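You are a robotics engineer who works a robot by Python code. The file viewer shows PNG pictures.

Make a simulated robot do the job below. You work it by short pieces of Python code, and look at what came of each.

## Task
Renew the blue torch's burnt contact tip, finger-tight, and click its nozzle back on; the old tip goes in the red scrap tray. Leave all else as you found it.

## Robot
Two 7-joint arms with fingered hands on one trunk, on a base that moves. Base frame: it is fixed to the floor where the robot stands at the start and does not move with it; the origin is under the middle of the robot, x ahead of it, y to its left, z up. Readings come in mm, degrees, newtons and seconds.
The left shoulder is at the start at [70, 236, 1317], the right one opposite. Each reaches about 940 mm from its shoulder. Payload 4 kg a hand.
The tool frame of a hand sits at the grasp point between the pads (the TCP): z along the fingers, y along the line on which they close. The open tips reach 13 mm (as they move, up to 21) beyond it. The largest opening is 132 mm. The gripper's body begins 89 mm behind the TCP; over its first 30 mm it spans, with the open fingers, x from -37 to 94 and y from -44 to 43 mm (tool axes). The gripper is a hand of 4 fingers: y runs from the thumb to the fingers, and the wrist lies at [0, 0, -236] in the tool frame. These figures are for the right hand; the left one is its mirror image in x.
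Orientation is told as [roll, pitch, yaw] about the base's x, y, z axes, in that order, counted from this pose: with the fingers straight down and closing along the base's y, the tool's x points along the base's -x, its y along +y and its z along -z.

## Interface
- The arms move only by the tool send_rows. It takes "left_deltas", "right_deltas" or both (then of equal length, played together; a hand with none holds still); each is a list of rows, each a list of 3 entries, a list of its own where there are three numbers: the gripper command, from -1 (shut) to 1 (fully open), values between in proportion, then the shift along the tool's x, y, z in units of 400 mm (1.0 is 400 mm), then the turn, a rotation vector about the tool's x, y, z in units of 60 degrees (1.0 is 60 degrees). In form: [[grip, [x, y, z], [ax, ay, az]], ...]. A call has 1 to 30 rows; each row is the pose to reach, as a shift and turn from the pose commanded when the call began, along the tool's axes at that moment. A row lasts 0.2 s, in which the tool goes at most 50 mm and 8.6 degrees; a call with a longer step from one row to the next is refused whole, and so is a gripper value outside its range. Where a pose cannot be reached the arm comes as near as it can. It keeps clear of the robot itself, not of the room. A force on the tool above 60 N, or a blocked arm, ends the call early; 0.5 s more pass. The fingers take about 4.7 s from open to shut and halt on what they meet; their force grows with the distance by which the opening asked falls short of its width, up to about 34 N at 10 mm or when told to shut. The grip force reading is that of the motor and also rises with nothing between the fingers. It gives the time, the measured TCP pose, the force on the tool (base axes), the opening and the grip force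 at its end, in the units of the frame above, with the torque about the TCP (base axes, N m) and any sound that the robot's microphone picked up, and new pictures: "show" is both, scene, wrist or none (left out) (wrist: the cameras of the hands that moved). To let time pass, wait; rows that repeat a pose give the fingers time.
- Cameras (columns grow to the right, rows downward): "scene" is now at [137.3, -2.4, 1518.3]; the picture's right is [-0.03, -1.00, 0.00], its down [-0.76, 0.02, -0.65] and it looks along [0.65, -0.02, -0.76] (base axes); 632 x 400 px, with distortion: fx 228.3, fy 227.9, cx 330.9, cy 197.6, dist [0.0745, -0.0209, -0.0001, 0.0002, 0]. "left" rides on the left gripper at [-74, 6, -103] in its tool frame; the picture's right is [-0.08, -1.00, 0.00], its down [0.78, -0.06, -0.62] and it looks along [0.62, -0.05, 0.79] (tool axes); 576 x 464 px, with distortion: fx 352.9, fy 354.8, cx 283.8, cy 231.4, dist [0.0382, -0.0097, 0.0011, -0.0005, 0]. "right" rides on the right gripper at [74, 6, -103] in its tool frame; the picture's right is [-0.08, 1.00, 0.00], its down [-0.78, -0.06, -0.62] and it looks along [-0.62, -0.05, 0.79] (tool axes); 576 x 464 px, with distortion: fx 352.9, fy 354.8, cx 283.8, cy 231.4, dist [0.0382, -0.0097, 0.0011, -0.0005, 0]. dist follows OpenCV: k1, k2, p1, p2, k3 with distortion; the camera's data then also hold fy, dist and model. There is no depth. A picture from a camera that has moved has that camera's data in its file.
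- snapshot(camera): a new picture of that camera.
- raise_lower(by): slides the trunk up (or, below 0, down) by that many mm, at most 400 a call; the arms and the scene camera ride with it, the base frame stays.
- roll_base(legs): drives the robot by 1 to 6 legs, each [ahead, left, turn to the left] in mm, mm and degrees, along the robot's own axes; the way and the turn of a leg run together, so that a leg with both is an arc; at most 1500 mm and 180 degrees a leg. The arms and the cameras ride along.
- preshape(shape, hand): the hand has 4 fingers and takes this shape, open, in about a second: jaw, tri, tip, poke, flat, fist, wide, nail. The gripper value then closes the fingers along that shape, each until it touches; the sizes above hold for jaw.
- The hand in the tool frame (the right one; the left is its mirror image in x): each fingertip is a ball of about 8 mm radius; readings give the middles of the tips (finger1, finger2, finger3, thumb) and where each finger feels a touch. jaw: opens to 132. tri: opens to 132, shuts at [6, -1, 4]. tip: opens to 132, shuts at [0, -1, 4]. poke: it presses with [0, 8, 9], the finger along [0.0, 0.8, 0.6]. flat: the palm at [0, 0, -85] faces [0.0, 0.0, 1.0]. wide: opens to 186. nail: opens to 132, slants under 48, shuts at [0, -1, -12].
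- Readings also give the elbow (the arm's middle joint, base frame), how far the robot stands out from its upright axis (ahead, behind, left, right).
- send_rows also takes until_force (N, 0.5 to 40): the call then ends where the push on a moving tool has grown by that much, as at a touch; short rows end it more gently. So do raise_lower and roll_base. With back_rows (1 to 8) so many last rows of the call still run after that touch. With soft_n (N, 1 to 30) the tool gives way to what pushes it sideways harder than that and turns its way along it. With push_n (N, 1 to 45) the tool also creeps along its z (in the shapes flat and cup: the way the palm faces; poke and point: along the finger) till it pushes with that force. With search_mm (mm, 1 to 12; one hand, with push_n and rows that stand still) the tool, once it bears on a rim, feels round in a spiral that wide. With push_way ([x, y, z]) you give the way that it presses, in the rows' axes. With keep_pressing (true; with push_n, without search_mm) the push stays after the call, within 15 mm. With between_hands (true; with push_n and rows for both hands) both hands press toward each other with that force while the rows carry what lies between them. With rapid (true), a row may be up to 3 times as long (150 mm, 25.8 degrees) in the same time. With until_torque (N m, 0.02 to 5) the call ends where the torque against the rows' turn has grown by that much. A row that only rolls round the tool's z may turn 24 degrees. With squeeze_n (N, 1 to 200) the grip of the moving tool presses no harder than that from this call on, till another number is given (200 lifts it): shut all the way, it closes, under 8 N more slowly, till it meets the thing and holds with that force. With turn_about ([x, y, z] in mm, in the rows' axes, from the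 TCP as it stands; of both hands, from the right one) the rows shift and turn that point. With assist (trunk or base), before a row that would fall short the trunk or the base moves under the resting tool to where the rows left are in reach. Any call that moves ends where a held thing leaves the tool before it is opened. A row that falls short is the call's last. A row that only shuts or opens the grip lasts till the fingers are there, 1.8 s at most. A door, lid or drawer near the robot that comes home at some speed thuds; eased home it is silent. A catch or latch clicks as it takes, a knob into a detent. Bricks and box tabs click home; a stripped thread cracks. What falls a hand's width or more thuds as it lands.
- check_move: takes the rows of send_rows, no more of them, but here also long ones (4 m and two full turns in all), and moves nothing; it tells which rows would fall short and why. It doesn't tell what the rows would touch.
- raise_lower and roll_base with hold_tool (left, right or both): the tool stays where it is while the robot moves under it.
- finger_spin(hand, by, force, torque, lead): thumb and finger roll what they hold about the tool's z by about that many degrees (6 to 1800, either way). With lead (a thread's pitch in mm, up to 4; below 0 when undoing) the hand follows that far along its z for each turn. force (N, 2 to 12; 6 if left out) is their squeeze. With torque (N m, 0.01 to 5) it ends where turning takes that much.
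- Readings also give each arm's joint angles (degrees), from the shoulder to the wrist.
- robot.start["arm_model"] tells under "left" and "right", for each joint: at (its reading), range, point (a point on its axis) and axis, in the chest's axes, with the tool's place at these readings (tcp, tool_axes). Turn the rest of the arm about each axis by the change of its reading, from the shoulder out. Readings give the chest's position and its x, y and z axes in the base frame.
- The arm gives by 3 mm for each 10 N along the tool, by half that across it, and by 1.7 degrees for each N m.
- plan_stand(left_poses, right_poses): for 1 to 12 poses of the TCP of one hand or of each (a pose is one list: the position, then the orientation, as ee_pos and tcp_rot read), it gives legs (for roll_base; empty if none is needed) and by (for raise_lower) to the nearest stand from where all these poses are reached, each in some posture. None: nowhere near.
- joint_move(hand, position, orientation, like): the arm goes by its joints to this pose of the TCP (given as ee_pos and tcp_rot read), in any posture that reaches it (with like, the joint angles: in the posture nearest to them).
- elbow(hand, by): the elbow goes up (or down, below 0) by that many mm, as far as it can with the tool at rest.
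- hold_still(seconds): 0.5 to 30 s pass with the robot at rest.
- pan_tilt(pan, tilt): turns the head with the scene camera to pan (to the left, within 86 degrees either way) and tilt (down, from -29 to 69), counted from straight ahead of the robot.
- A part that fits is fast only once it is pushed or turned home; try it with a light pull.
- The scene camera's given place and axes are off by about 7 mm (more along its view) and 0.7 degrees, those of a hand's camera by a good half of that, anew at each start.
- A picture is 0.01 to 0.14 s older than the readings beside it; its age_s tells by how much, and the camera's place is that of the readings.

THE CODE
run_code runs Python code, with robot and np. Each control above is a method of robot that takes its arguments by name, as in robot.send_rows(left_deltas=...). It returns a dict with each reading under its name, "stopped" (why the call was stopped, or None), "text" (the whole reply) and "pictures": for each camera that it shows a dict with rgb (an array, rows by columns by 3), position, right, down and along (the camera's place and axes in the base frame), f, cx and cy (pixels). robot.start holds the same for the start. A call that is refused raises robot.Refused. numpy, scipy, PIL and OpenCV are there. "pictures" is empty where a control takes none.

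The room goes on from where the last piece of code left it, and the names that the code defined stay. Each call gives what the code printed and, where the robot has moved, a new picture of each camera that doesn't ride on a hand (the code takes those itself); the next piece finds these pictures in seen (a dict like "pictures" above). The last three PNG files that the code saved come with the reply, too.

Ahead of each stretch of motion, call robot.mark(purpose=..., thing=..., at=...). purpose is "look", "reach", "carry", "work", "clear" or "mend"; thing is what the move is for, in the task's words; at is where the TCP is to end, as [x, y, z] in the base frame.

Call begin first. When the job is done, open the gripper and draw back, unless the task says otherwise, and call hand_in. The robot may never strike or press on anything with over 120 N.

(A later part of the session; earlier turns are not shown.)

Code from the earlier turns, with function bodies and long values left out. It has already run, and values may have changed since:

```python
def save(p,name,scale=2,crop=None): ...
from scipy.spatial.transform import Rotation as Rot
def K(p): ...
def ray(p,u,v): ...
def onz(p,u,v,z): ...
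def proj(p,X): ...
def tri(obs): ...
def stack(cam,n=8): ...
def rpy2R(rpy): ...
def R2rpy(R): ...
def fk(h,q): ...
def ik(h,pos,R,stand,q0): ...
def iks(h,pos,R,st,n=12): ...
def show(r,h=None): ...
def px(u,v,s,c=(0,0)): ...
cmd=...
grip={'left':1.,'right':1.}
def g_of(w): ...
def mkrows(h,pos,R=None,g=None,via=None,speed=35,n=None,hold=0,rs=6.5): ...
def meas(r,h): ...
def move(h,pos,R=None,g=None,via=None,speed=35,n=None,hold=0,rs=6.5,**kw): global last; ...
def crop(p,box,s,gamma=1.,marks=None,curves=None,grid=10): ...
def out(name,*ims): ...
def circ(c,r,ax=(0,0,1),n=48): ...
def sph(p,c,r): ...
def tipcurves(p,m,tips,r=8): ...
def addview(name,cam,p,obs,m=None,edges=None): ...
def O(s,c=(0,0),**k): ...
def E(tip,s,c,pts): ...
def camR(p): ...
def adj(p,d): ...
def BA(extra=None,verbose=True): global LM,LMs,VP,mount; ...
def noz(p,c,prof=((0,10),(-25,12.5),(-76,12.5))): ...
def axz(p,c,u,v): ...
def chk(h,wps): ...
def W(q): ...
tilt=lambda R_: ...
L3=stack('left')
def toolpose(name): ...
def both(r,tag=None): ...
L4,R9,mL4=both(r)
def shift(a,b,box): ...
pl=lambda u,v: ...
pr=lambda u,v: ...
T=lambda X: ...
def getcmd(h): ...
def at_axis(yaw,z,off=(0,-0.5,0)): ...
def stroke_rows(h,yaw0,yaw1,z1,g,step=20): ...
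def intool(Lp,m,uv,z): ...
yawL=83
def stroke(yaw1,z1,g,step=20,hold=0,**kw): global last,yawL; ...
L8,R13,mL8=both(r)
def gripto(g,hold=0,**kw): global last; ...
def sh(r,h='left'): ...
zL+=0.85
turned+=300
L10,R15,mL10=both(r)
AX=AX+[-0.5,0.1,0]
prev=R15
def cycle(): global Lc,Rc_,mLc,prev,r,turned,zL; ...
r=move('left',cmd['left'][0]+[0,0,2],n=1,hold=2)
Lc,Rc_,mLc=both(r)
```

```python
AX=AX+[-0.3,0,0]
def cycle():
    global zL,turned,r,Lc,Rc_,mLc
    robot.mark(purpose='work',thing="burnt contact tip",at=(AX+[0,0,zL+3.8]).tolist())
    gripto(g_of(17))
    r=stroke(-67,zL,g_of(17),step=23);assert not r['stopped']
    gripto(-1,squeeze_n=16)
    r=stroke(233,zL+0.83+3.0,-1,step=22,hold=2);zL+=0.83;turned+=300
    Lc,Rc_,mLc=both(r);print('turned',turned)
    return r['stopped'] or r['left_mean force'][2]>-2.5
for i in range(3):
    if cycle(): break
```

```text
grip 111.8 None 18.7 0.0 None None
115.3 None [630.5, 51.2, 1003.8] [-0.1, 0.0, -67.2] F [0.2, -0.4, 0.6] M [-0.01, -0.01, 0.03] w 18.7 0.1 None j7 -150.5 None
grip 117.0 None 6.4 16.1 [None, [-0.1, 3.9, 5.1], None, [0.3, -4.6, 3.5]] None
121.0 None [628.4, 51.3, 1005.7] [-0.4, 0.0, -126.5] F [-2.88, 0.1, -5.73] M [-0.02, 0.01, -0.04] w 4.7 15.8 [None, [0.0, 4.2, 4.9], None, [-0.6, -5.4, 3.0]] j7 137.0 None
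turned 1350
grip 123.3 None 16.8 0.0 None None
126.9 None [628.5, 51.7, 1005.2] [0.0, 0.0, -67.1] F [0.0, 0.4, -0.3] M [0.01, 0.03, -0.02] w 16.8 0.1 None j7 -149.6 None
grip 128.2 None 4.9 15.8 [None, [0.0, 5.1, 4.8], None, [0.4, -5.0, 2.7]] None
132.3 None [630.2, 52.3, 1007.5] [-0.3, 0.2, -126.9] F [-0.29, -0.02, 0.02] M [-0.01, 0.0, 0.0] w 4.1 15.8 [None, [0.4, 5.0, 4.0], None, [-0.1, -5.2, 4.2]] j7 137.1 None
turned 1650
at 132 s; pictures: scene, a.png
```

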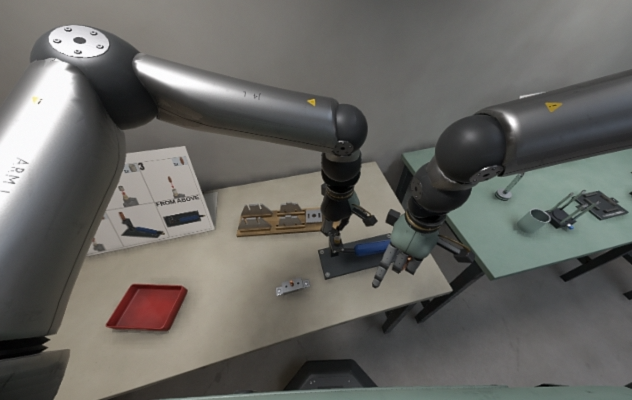

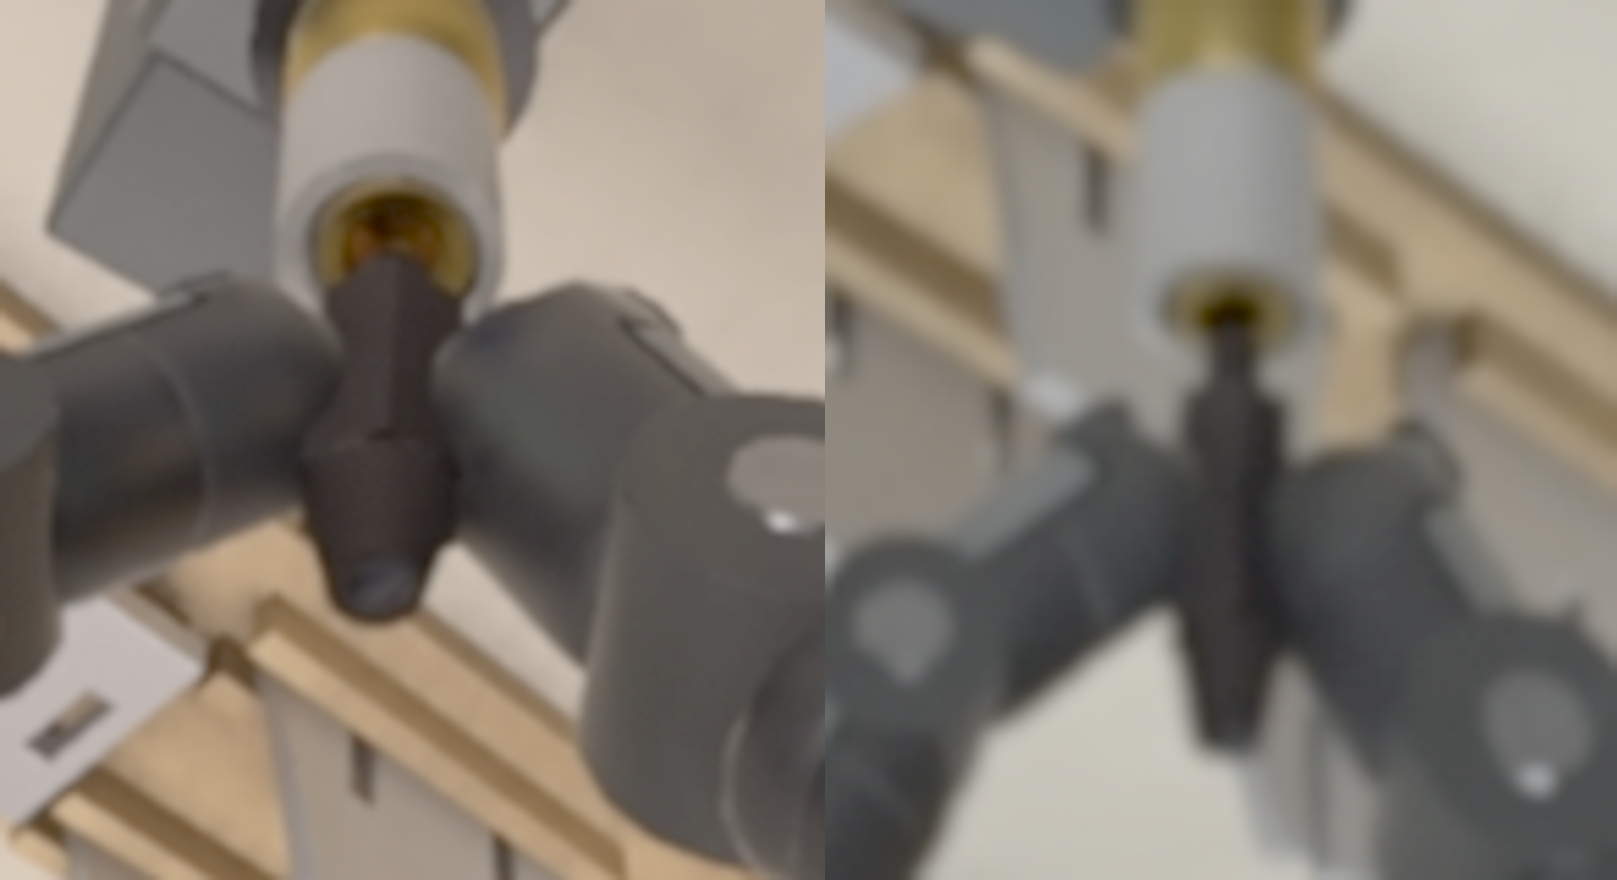

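```python
L11,R16,mL11=Lc,Rc_,mLc;cFree=cmd['left'];print(cFree[0])
robot.mark(purpose='carry',thing="old tip",at=(cFree[0]+[0,0,22]).tolist())
r=move('left',cFree[0]+[0,0,22],n=3)
L12,R17,mL12=both(r)
out('b.png',crop(R17,(260,330,320,440),10,0.5))
cs=[onz(VP['S1'],*px(u,v,2.5),830) for u,v in[(331,712),(463,716),(415,825),(268,818)]];print(cs,np.mean(cs,0))
def chkrel(h,wps):
    p0,Rr=cmd[h];rows=[[grip[h],(Rr.T@(np.array(p)-p0)/400).tolist(),[0,0,-(y-yawL)/60]] for p,y in wps]
    c=robot.check_move(**{h+'_deltas':rows});print(c['text'].split('\n')[0])
chkrel('left',[([560,250,1020],233),([470,470,930],233),([440,530,848],233),([460,450,920],233),([533,175,900],200),([533,175,840],200),([533,175,1030],200),([629,52,1030],233),([629,52,1005],233),([629,52,1005],-67)])
out('c.png',crop(L4,(20,20,100,70),14,0.8))
```

```text
[ 629.1    52.2  1008.17]
133.3 None [629.0, 51.6, 1031.0] [-0.3, 0.2, -127.0] F [0.3, 0.2, -1.1] M [0.0, 0.02, 0.0] w 4.1 15.3 [None, [-0.4, 4.9, 4.5], None, [0.3, -5.1, 3.9]] j7 137.8 None
[array([476.58, 633.9 , 830.  ]), array([489.91, 483.23, 830.  ]), array([380.59, 469.17, 830.  ]), array([369.24, 620.83, 830.  ])] [429.08 551.78 830.  ]
every row is in reach
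at 133 s; pictures: scene, a.png, b.png, c.png
```

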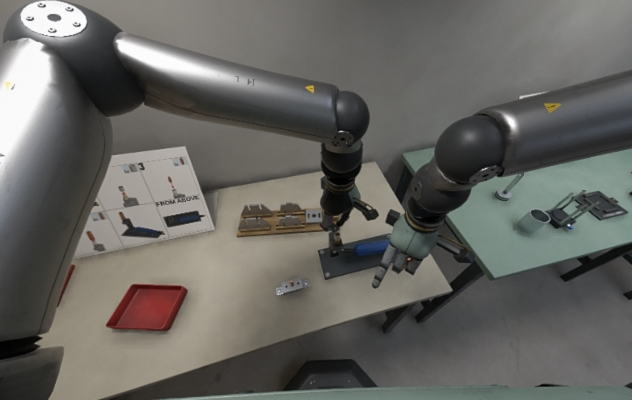

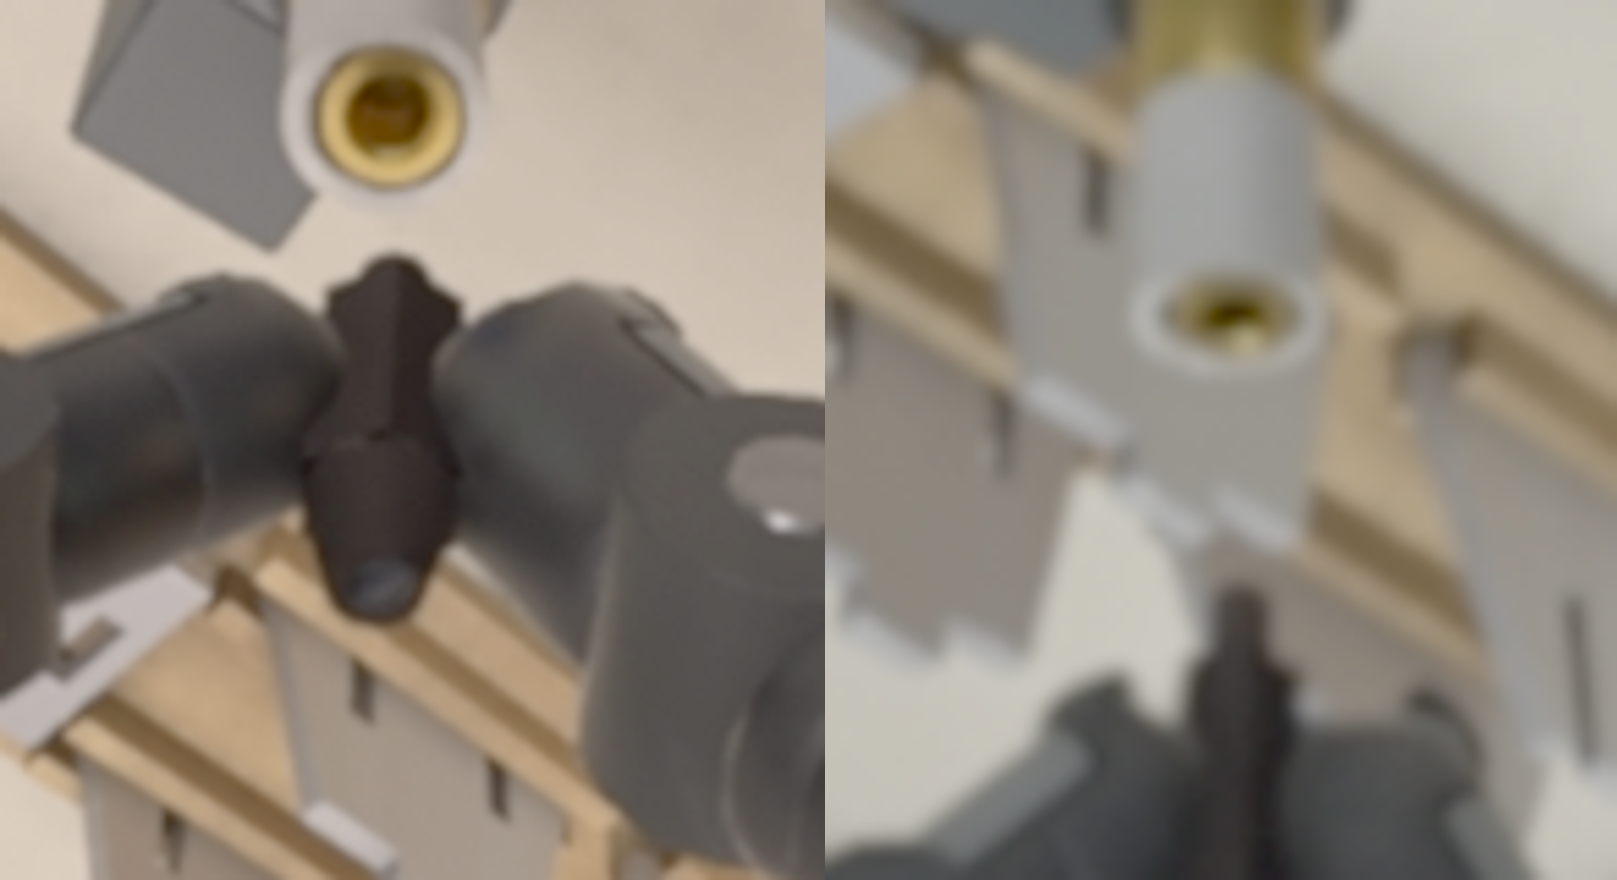

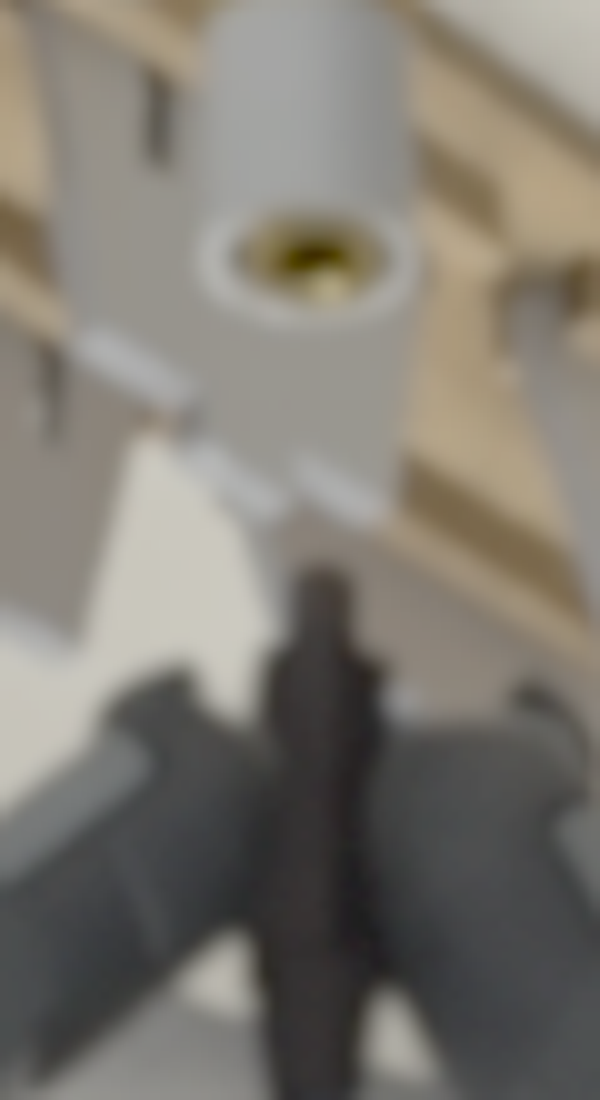

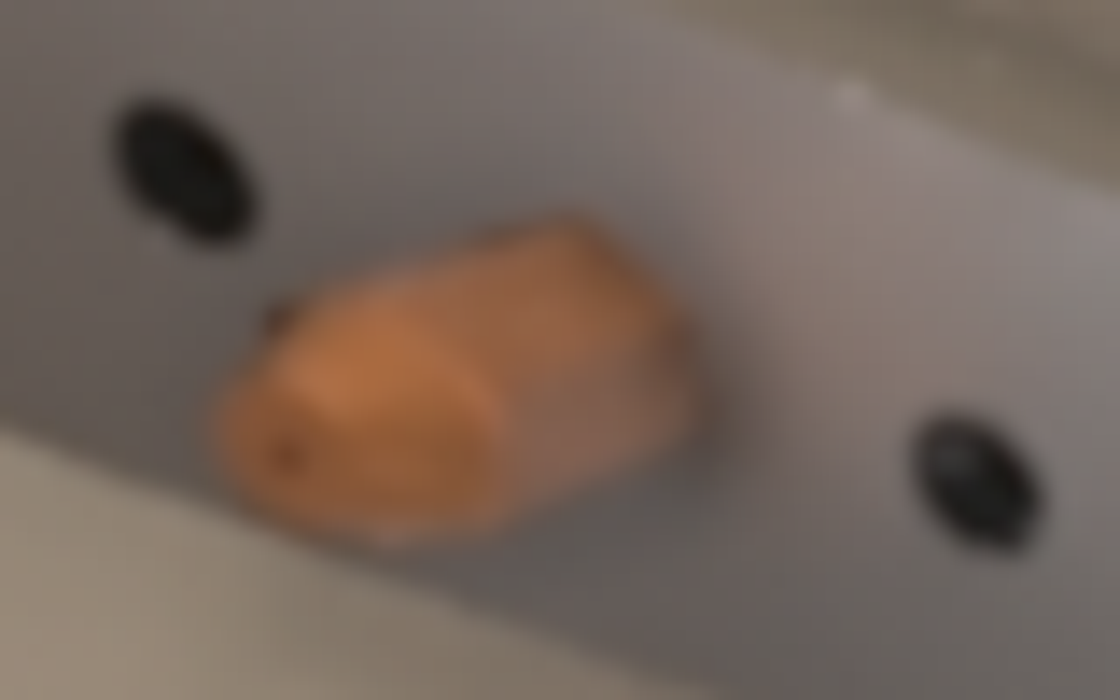

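```python
tgt=[435,538,845]
robot.mark(purpose='carry',thing="old tip",at=tgt)
r=move('left',tgt,via=[[570,300,1040],[435,538,990]],speed=45)
L13=stack('left');mL13=meas(r,'left');out('a.png',crop(L13,(0,0,576,464),2,0.7));print(r['left_joint angles'])
```

```text
137.7 None [437.8, 536.9, 843.5] [-0.2, 0.1, -127.0] F [1.2, 0.3, -1.0] M [-0.02, -0.01, -0.03] w 4.1 16.1 [None, [-0.7, 4.4, 5.0], None, [-0.1, -4.5, 3.8]] j7 65.6 None
[93.7, 84.3, -124.3, 109.6, -60.7, -9.7, 65.6]
at 138 s; pictures: scene, a.png
```

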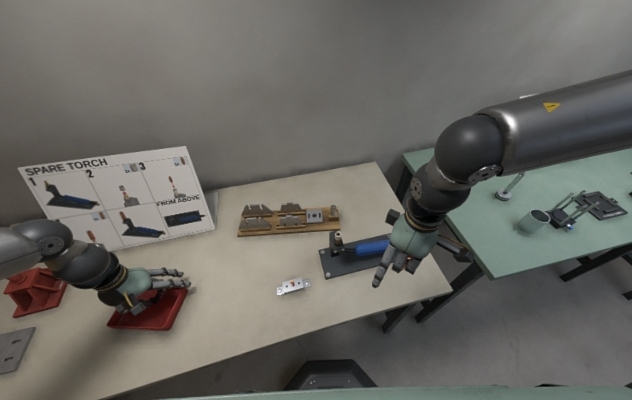

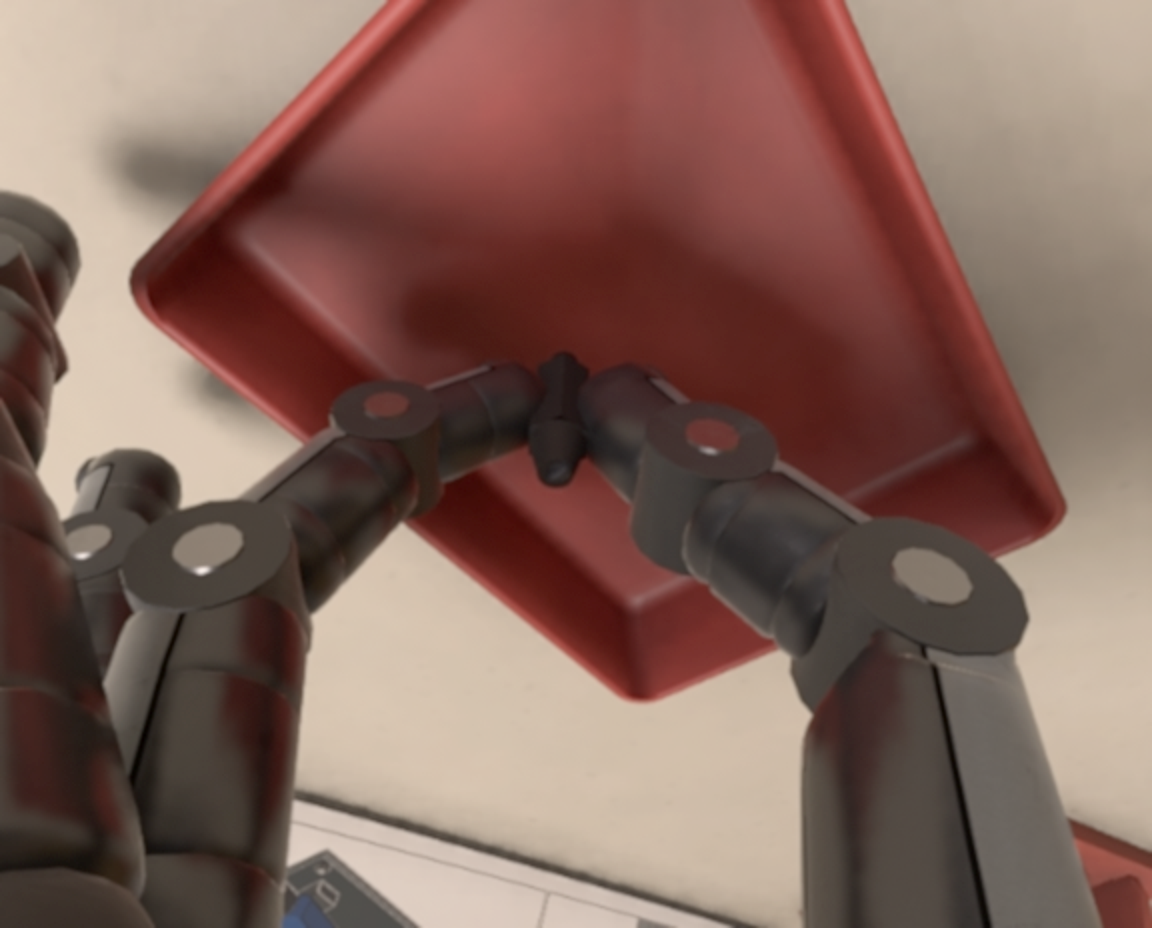

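```python
robot.mark(purpose='clear',thing="old tip",at=tgt)
r=gripto(g_of(26))
L14=stack('left');out('a.png',crop(L14,(0,0,576,464),2,0.7))
def tipmodel(base,phi,ax=(0,0,1)):
    # phi: azimuth of a hexagon corner; base: middle of the shoulder
    pts=[];c=[np.array([np.cos(np.radians(phi+60*k)),np.sin(np.radians(phi+60*k)),0])*5.75 for k in range(7)]
    for k in range(6):
        for t in np.linspace(0,1,6):
            pts+=[c[k]*(1-t)+c[k+1]*t,c[k]*(1-t)+c[k+1]*t+[0,0,18]]
    pts+=list(circ([0,0,27],3,n=16))
    Rm=Rot.align_vectors([np.array(ax,float)/np.linalg.norm(ax)],[[0,0,1]])[0].as_matrix()
    return np.array(pts)@Rm.T+base
HB=(LM['hL']+LM['hR'])/2;print(HB,LM['NT'])
for uv in[(575,210),(685,325)]:
    d=onz(VP['L4'],*px(*uv,14,(20,20)),HB[2])-HB;print(d,np.degrees(np.arctan2(d[1],d[0])))
for uv in[(985-585,174),(1055-585,252)]:
    d=onz(VP['L3'],*px(*uv,10,(45,5)),HB[2])-HB;print(d,np.degrees(np.arctan2(d[1],d[0])))
for uv in[(805-585,235),(935-585,286),(872-585,370)]:
    d=onz(VP['L3'],*px(*uv,10,(45,5)),HB[2]+18)-HB;print(d,np.degrees(np.arctan2(d[1],d[0])))
M_=tipmodel(HB,35)
out('b.png',crop(L4,(30,25,80,65),15,0.8,curves=[proj(VP['L4'],M_)]),crop(L3,(55,13,105,53),15,0.8,curves=[proj(VP['L3'],M_)]))
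```

```text
grip 139.3 None 26.1 0.0 None None
[533.62 174.68 821.85] [533.44 174.73 848.74]
[4.71 2.59 0.  ] 28.80867265183802
[ 3.55 -3.3   0.  ] -42.87054929740704
[4.45 2.35 0.  ] 27.804971927241287
[ 3.23 -3.83  0.  ] -49.895519857479655
[-0.82  5.51 18.  ] 98.48825212461934
[ 2.7  -2.63 18.  ] -44.32239468178003
[-6.01 -1.75 18.  ] -163.7939851420102
at 139 s; pictures: scene, a.png, b.png
```

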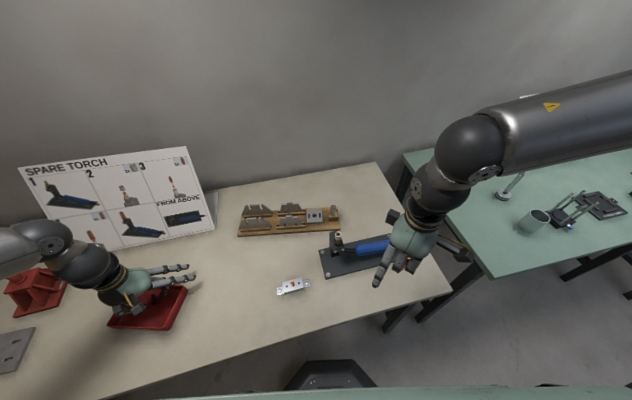

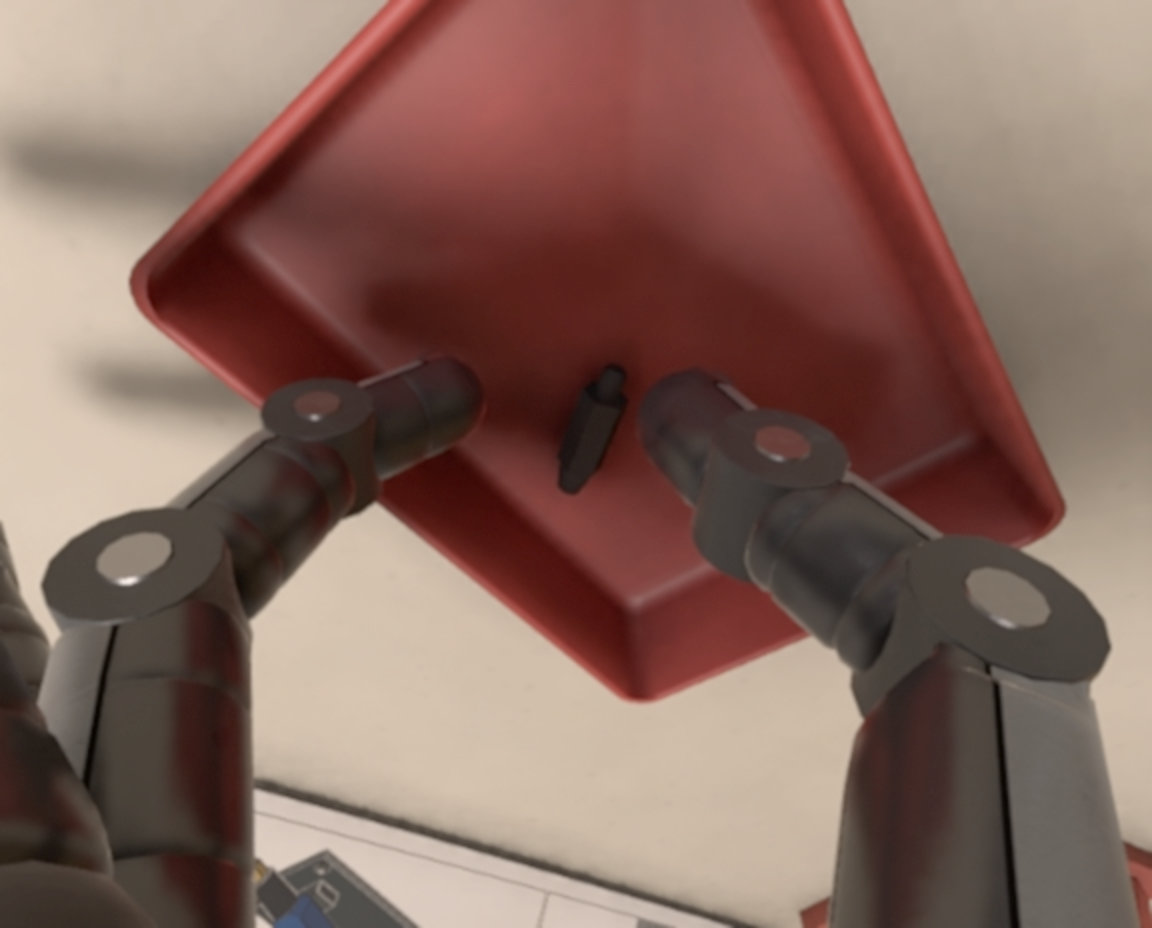

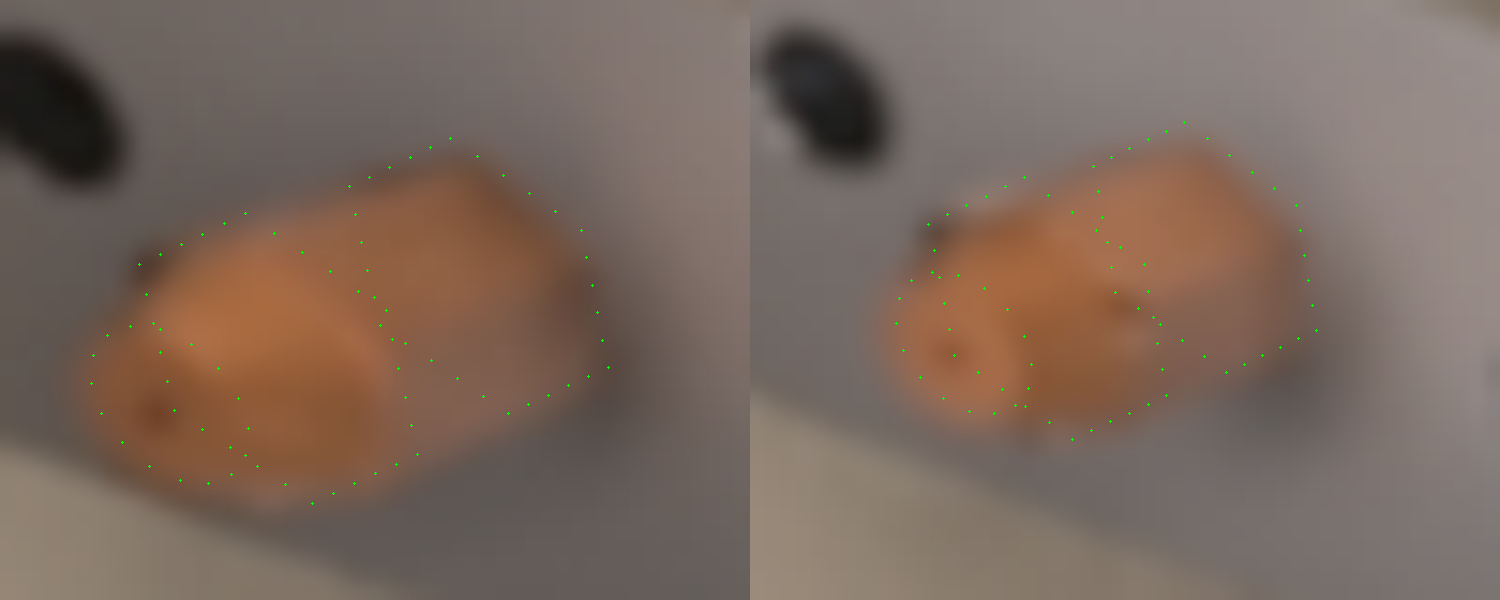

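```python
RH=rpy2R([0,0,203]);tgt=np.array([533.5,174.7,870])-RH@np.array([0,-0.3,0])
rows,_,_=mkrows('left',tgt,RH,g_of(22),via=[[445,510,930],[525,220,930]],speed=45)
c=robot.check_move(left_deltas=rows)['text'];print(c);assert 'every row' in c
robot.mark(purpose='reach',thing="new contact tip",at=tgt.tolist())
r=move('left',tgt,RH,g_of(22),via=[[445,510,930],[525,220,930]],speed=45);yawL=203
L15=stack('left');mL15=meas(r,'left');q=adj(L15,mount['left'])
out('a.png',crop(q,(0,0,576,464),2.5,0.7,marks=proj(q,[LM[k] for k in ('hL','hR','HR','HL','NT','LF','LB','SQ','BFR','CS2')])));print(r['left_joint angles'])
out('b.png',crop(q,(220,100,340,210),9,0.7,curves=[proj(q,tipmodel(HB,23))]))
```

```text
every row is in reach
left fingertips at the last pose, as now bent (base frame): [[553.0, 71.0, 881.0], [542.0, 154.0, 864.0], [595.0, 89.0, 882.0], [525.0, 195.0, 867.0]]
142.9 None [534.9, 173.4, 869.4] [-0.1, 0.2, -156.9] F [-0.4, -0.2, -0.4] M [0.0, 0.0, -0.02] w 22.0 0.1 None j7 101.9 None
[87.0, 27.3, -112.4, 118.0, -70.0, -13.8, 101.9]
at 143 s; pictures: scene, a.png, b.png
```

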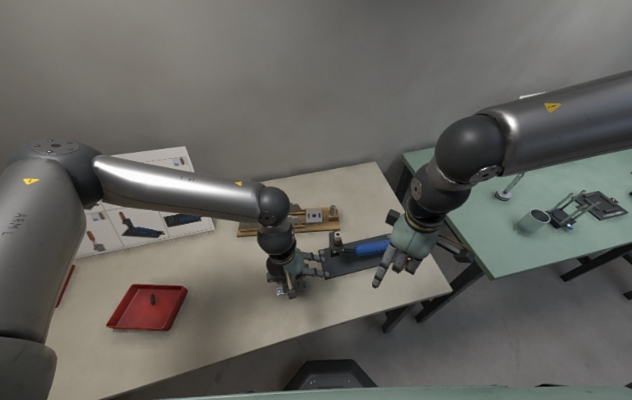

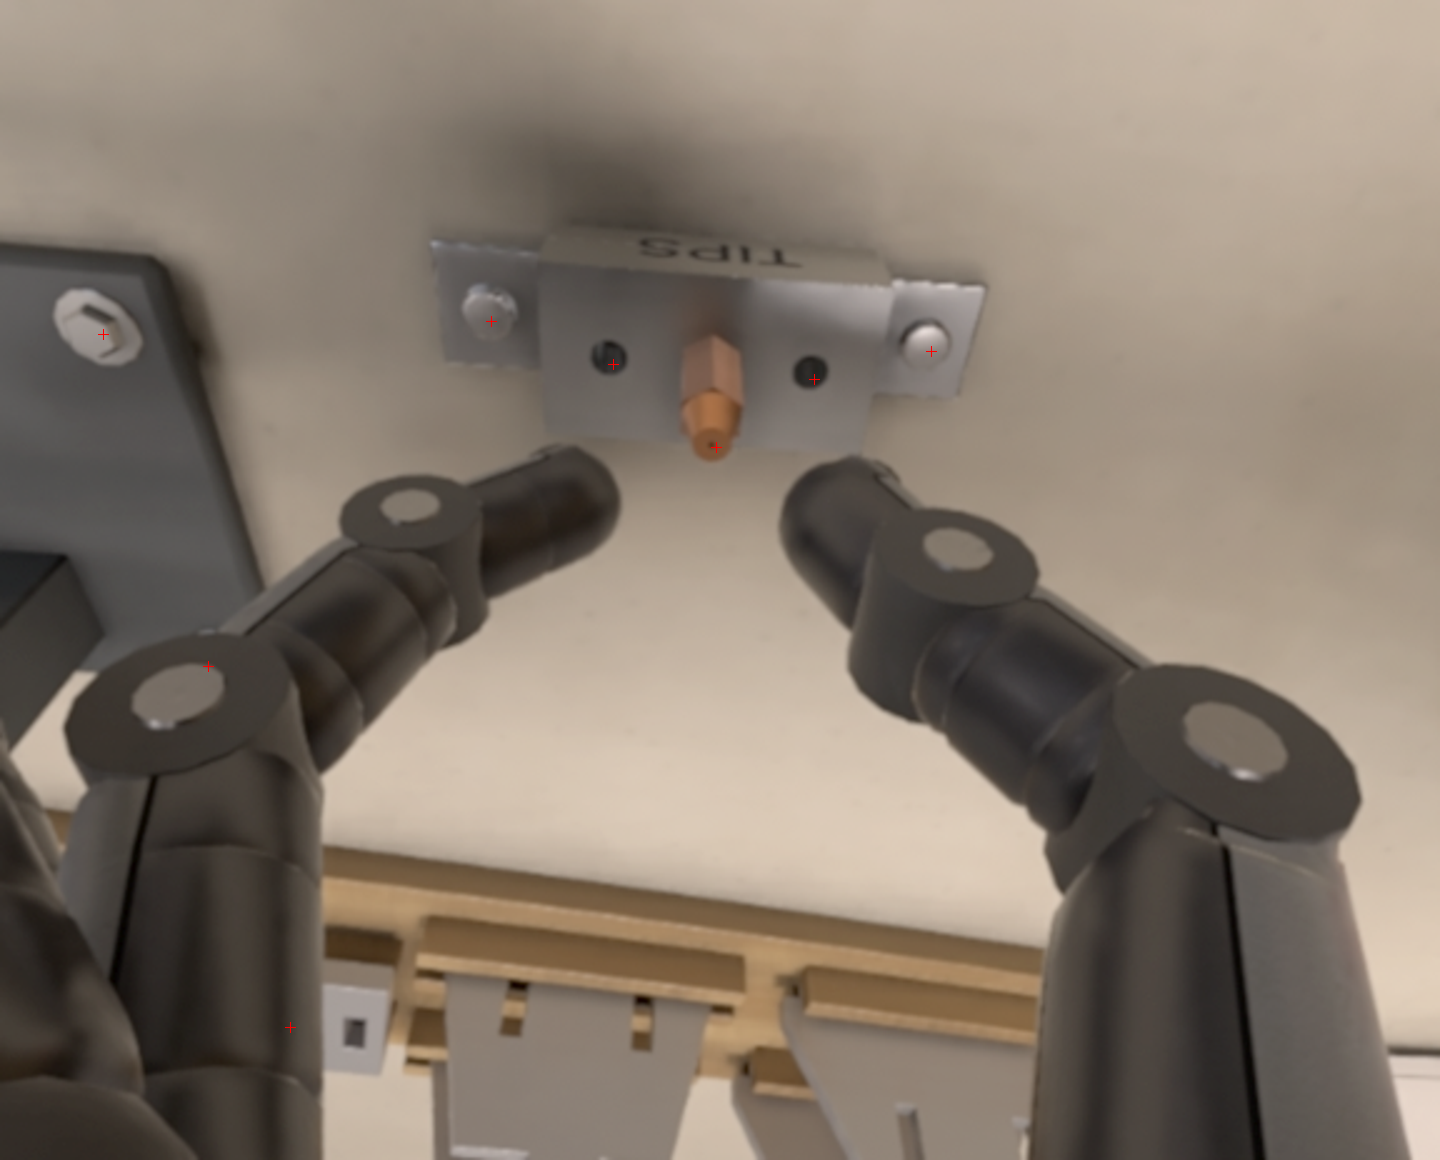

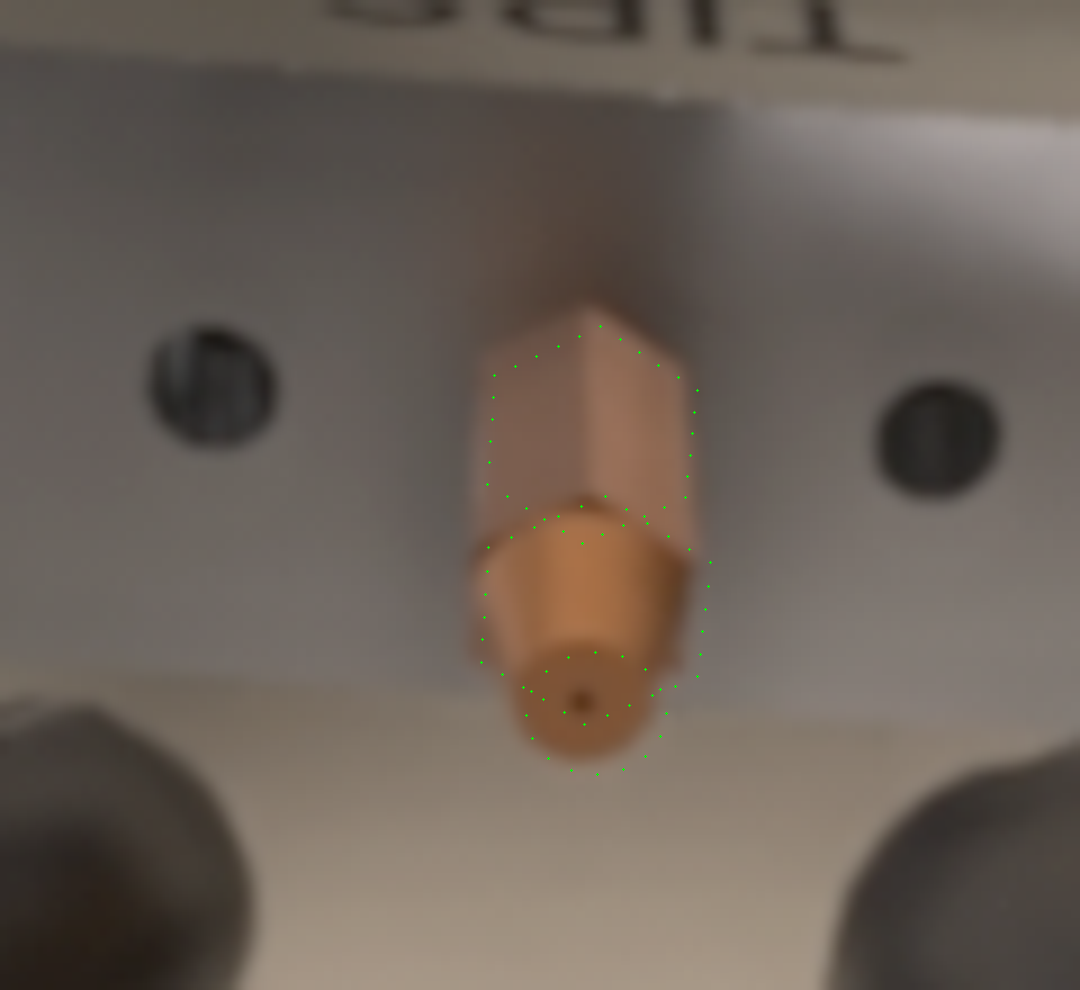

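```python
addview('L15','left',L15,{**O(2.5,LF=(97,327),HR=(490,313),HL=(926,345)),**O(9,(220,100),hR=(213,388),hL=(938,438),NT=(582,702))},mL15)
BA(verbose=False);HB=(LM['hL']+LM['hR'])/2
tp=toolpose('L15');T=lambda X:tp[1].T@(X-tp[0])
print(mount['left'],tp[0],R2rpy(tp[1]),cmd['left'][0],T(HB),T(LM['NT']),LM['D'])
ctr=(HB+LM['NT'])/2;ctr[2]=HB[2]
want=ctr-RH@np.array([0,0.1,15.8]);tgt=cmd['left'][0]+(want-tp[0]);print(want-tp[0])
robot.mark(purpose='reach',thing="new contact tip",at=want.tolist())
r=move('left',tgt,RH,g_of(17),speed=12)
L16=stack('left');mL16=meas(r,'left');q=adj(L16,mount['left'])
out('a.png',crop(q,(210,130,360,290),5.5,0.55),crop(L12,(210,130,360,290),5.5,0.55))
out('b.png',crop(q,(150,120,420,270),5.5,0.6,curves=[proj(q,tipmodel(mL16[0]+mL16[1]@[0,0.1,15.8],23))]))
```

```text
[ 1.42  1.85  5.84 -0.13  0.2   0.25] [535.09 173.85 869.82] [  -0.14    0.27 -156.84] [533.62 174.42 870.  ] [-1.59 -0.97 48.21] [-1.36 -0.95 20.5 ] [629.42  52.21 984.08]
[ -1.66   0.54 -32.41]
144.2 None [533.7, 173.8, 837.5] [-0.1, 0.1, -157.0] F [-0.7, 0.2, -0.5] M [0.02, -0.02, 0.02] w 16.1 0.0 None j7 98.9 None
at 144 s; pictures: scene, a.png, b.png
```

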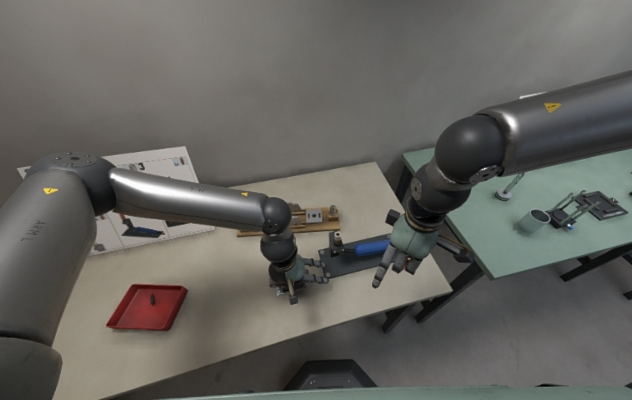

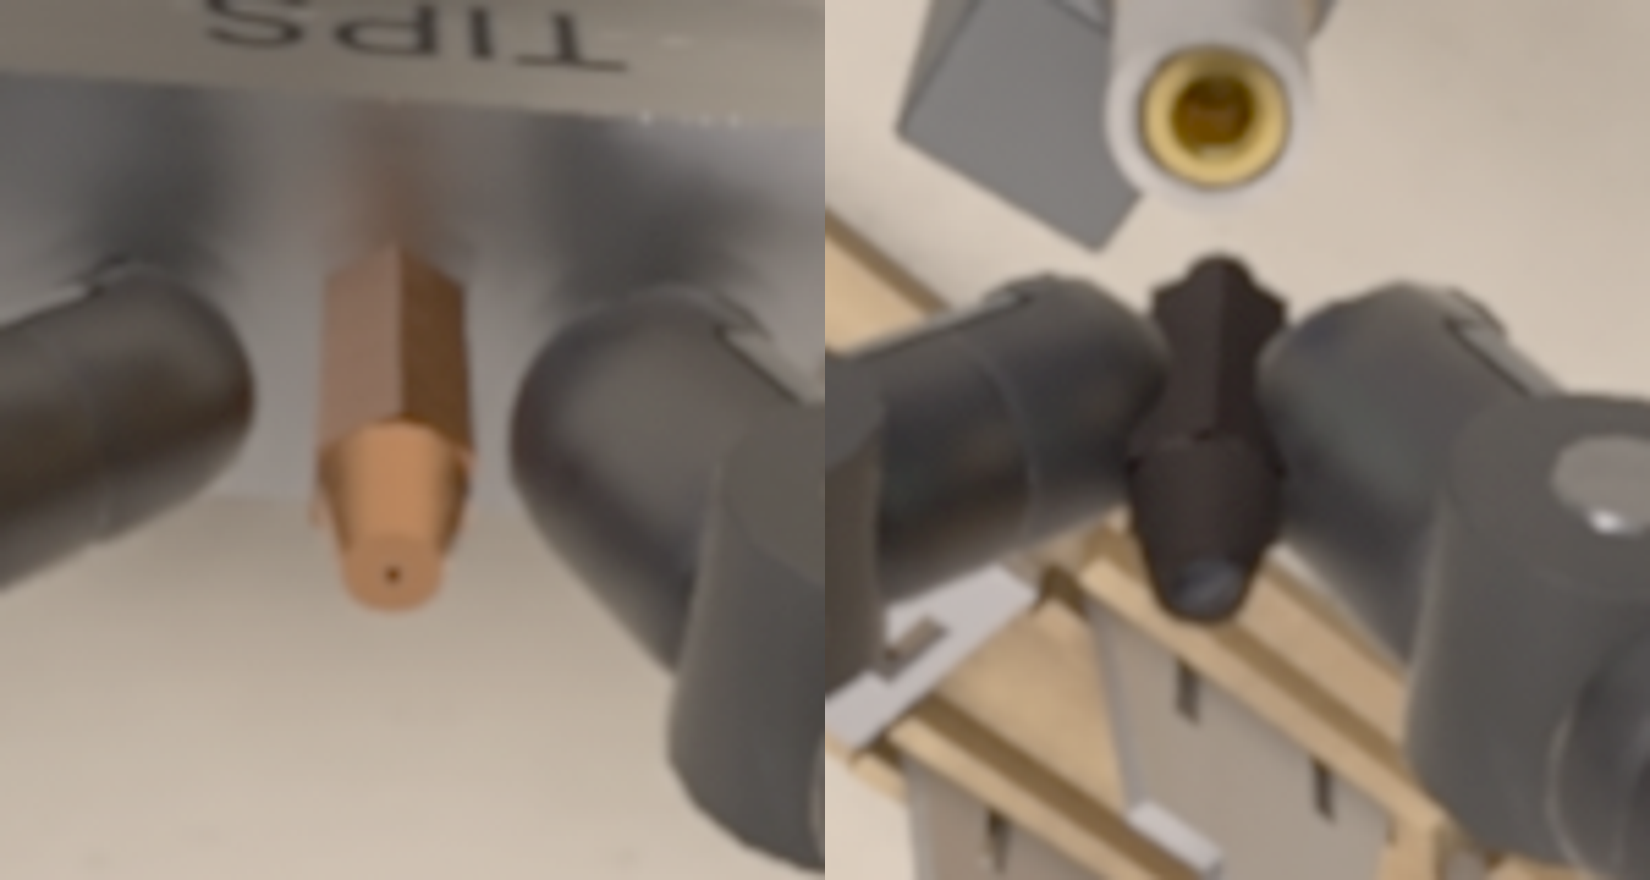

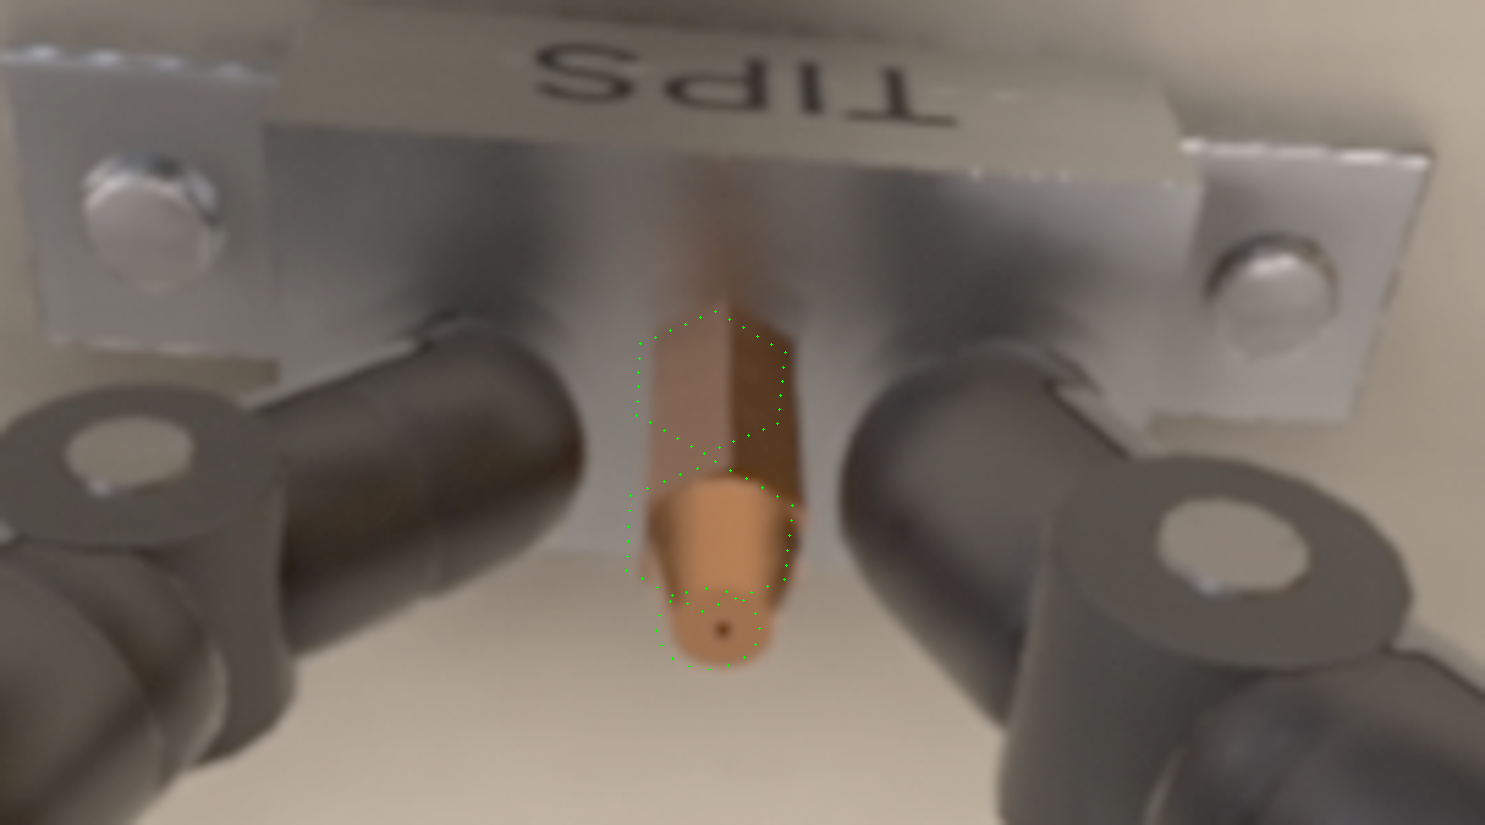

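```python
r=move('left',cmd['left'][0]+RH@[0,-0.6,0],g=-1,n=1,hold=1,squeeze_n=16)
L17=stack('left')
assert r['left_grasp_force']>10 and r['left_gripper_width']>2
robot.mark(purpose='carry',thing="new contact tip",at=(cmd['left'][0]+[0,0,24]).tolist())
r=move('left',cmd['left'][0]+[0,0,24],n=4)
L18=stack('left');mL18=meas(r,'left')
out('a.png',crop(L17,(210,130,360,290),5.5,0.55),crop(L18,(210,130,360,290),5.5,0.55))
```

```text
145.7 None [533.8, 174.1, 837.5] [0.0, 0.2, -156.9] F [0.8, -1.6, 0.0] M [-0.01, 0.01, 0.02] w 5.5 15.6 [None, [0.3, 4.9, 5.5], None, [-0.7, -5.0, 3.0]] j7 98.8 None
147.0 None [532.8, 173.8, 862.9] [0.0, 0.2, -156.9] F [-0.6, -0.1, 0.3] M [0.0, -0.01, 0.0] w 5.5 15.6 [None, [0.3, 3.9, 5.0], None, [0.3, -4.9, 2.5]] j7 101.5 None
at 147 s; pictures: scene, a.png
```

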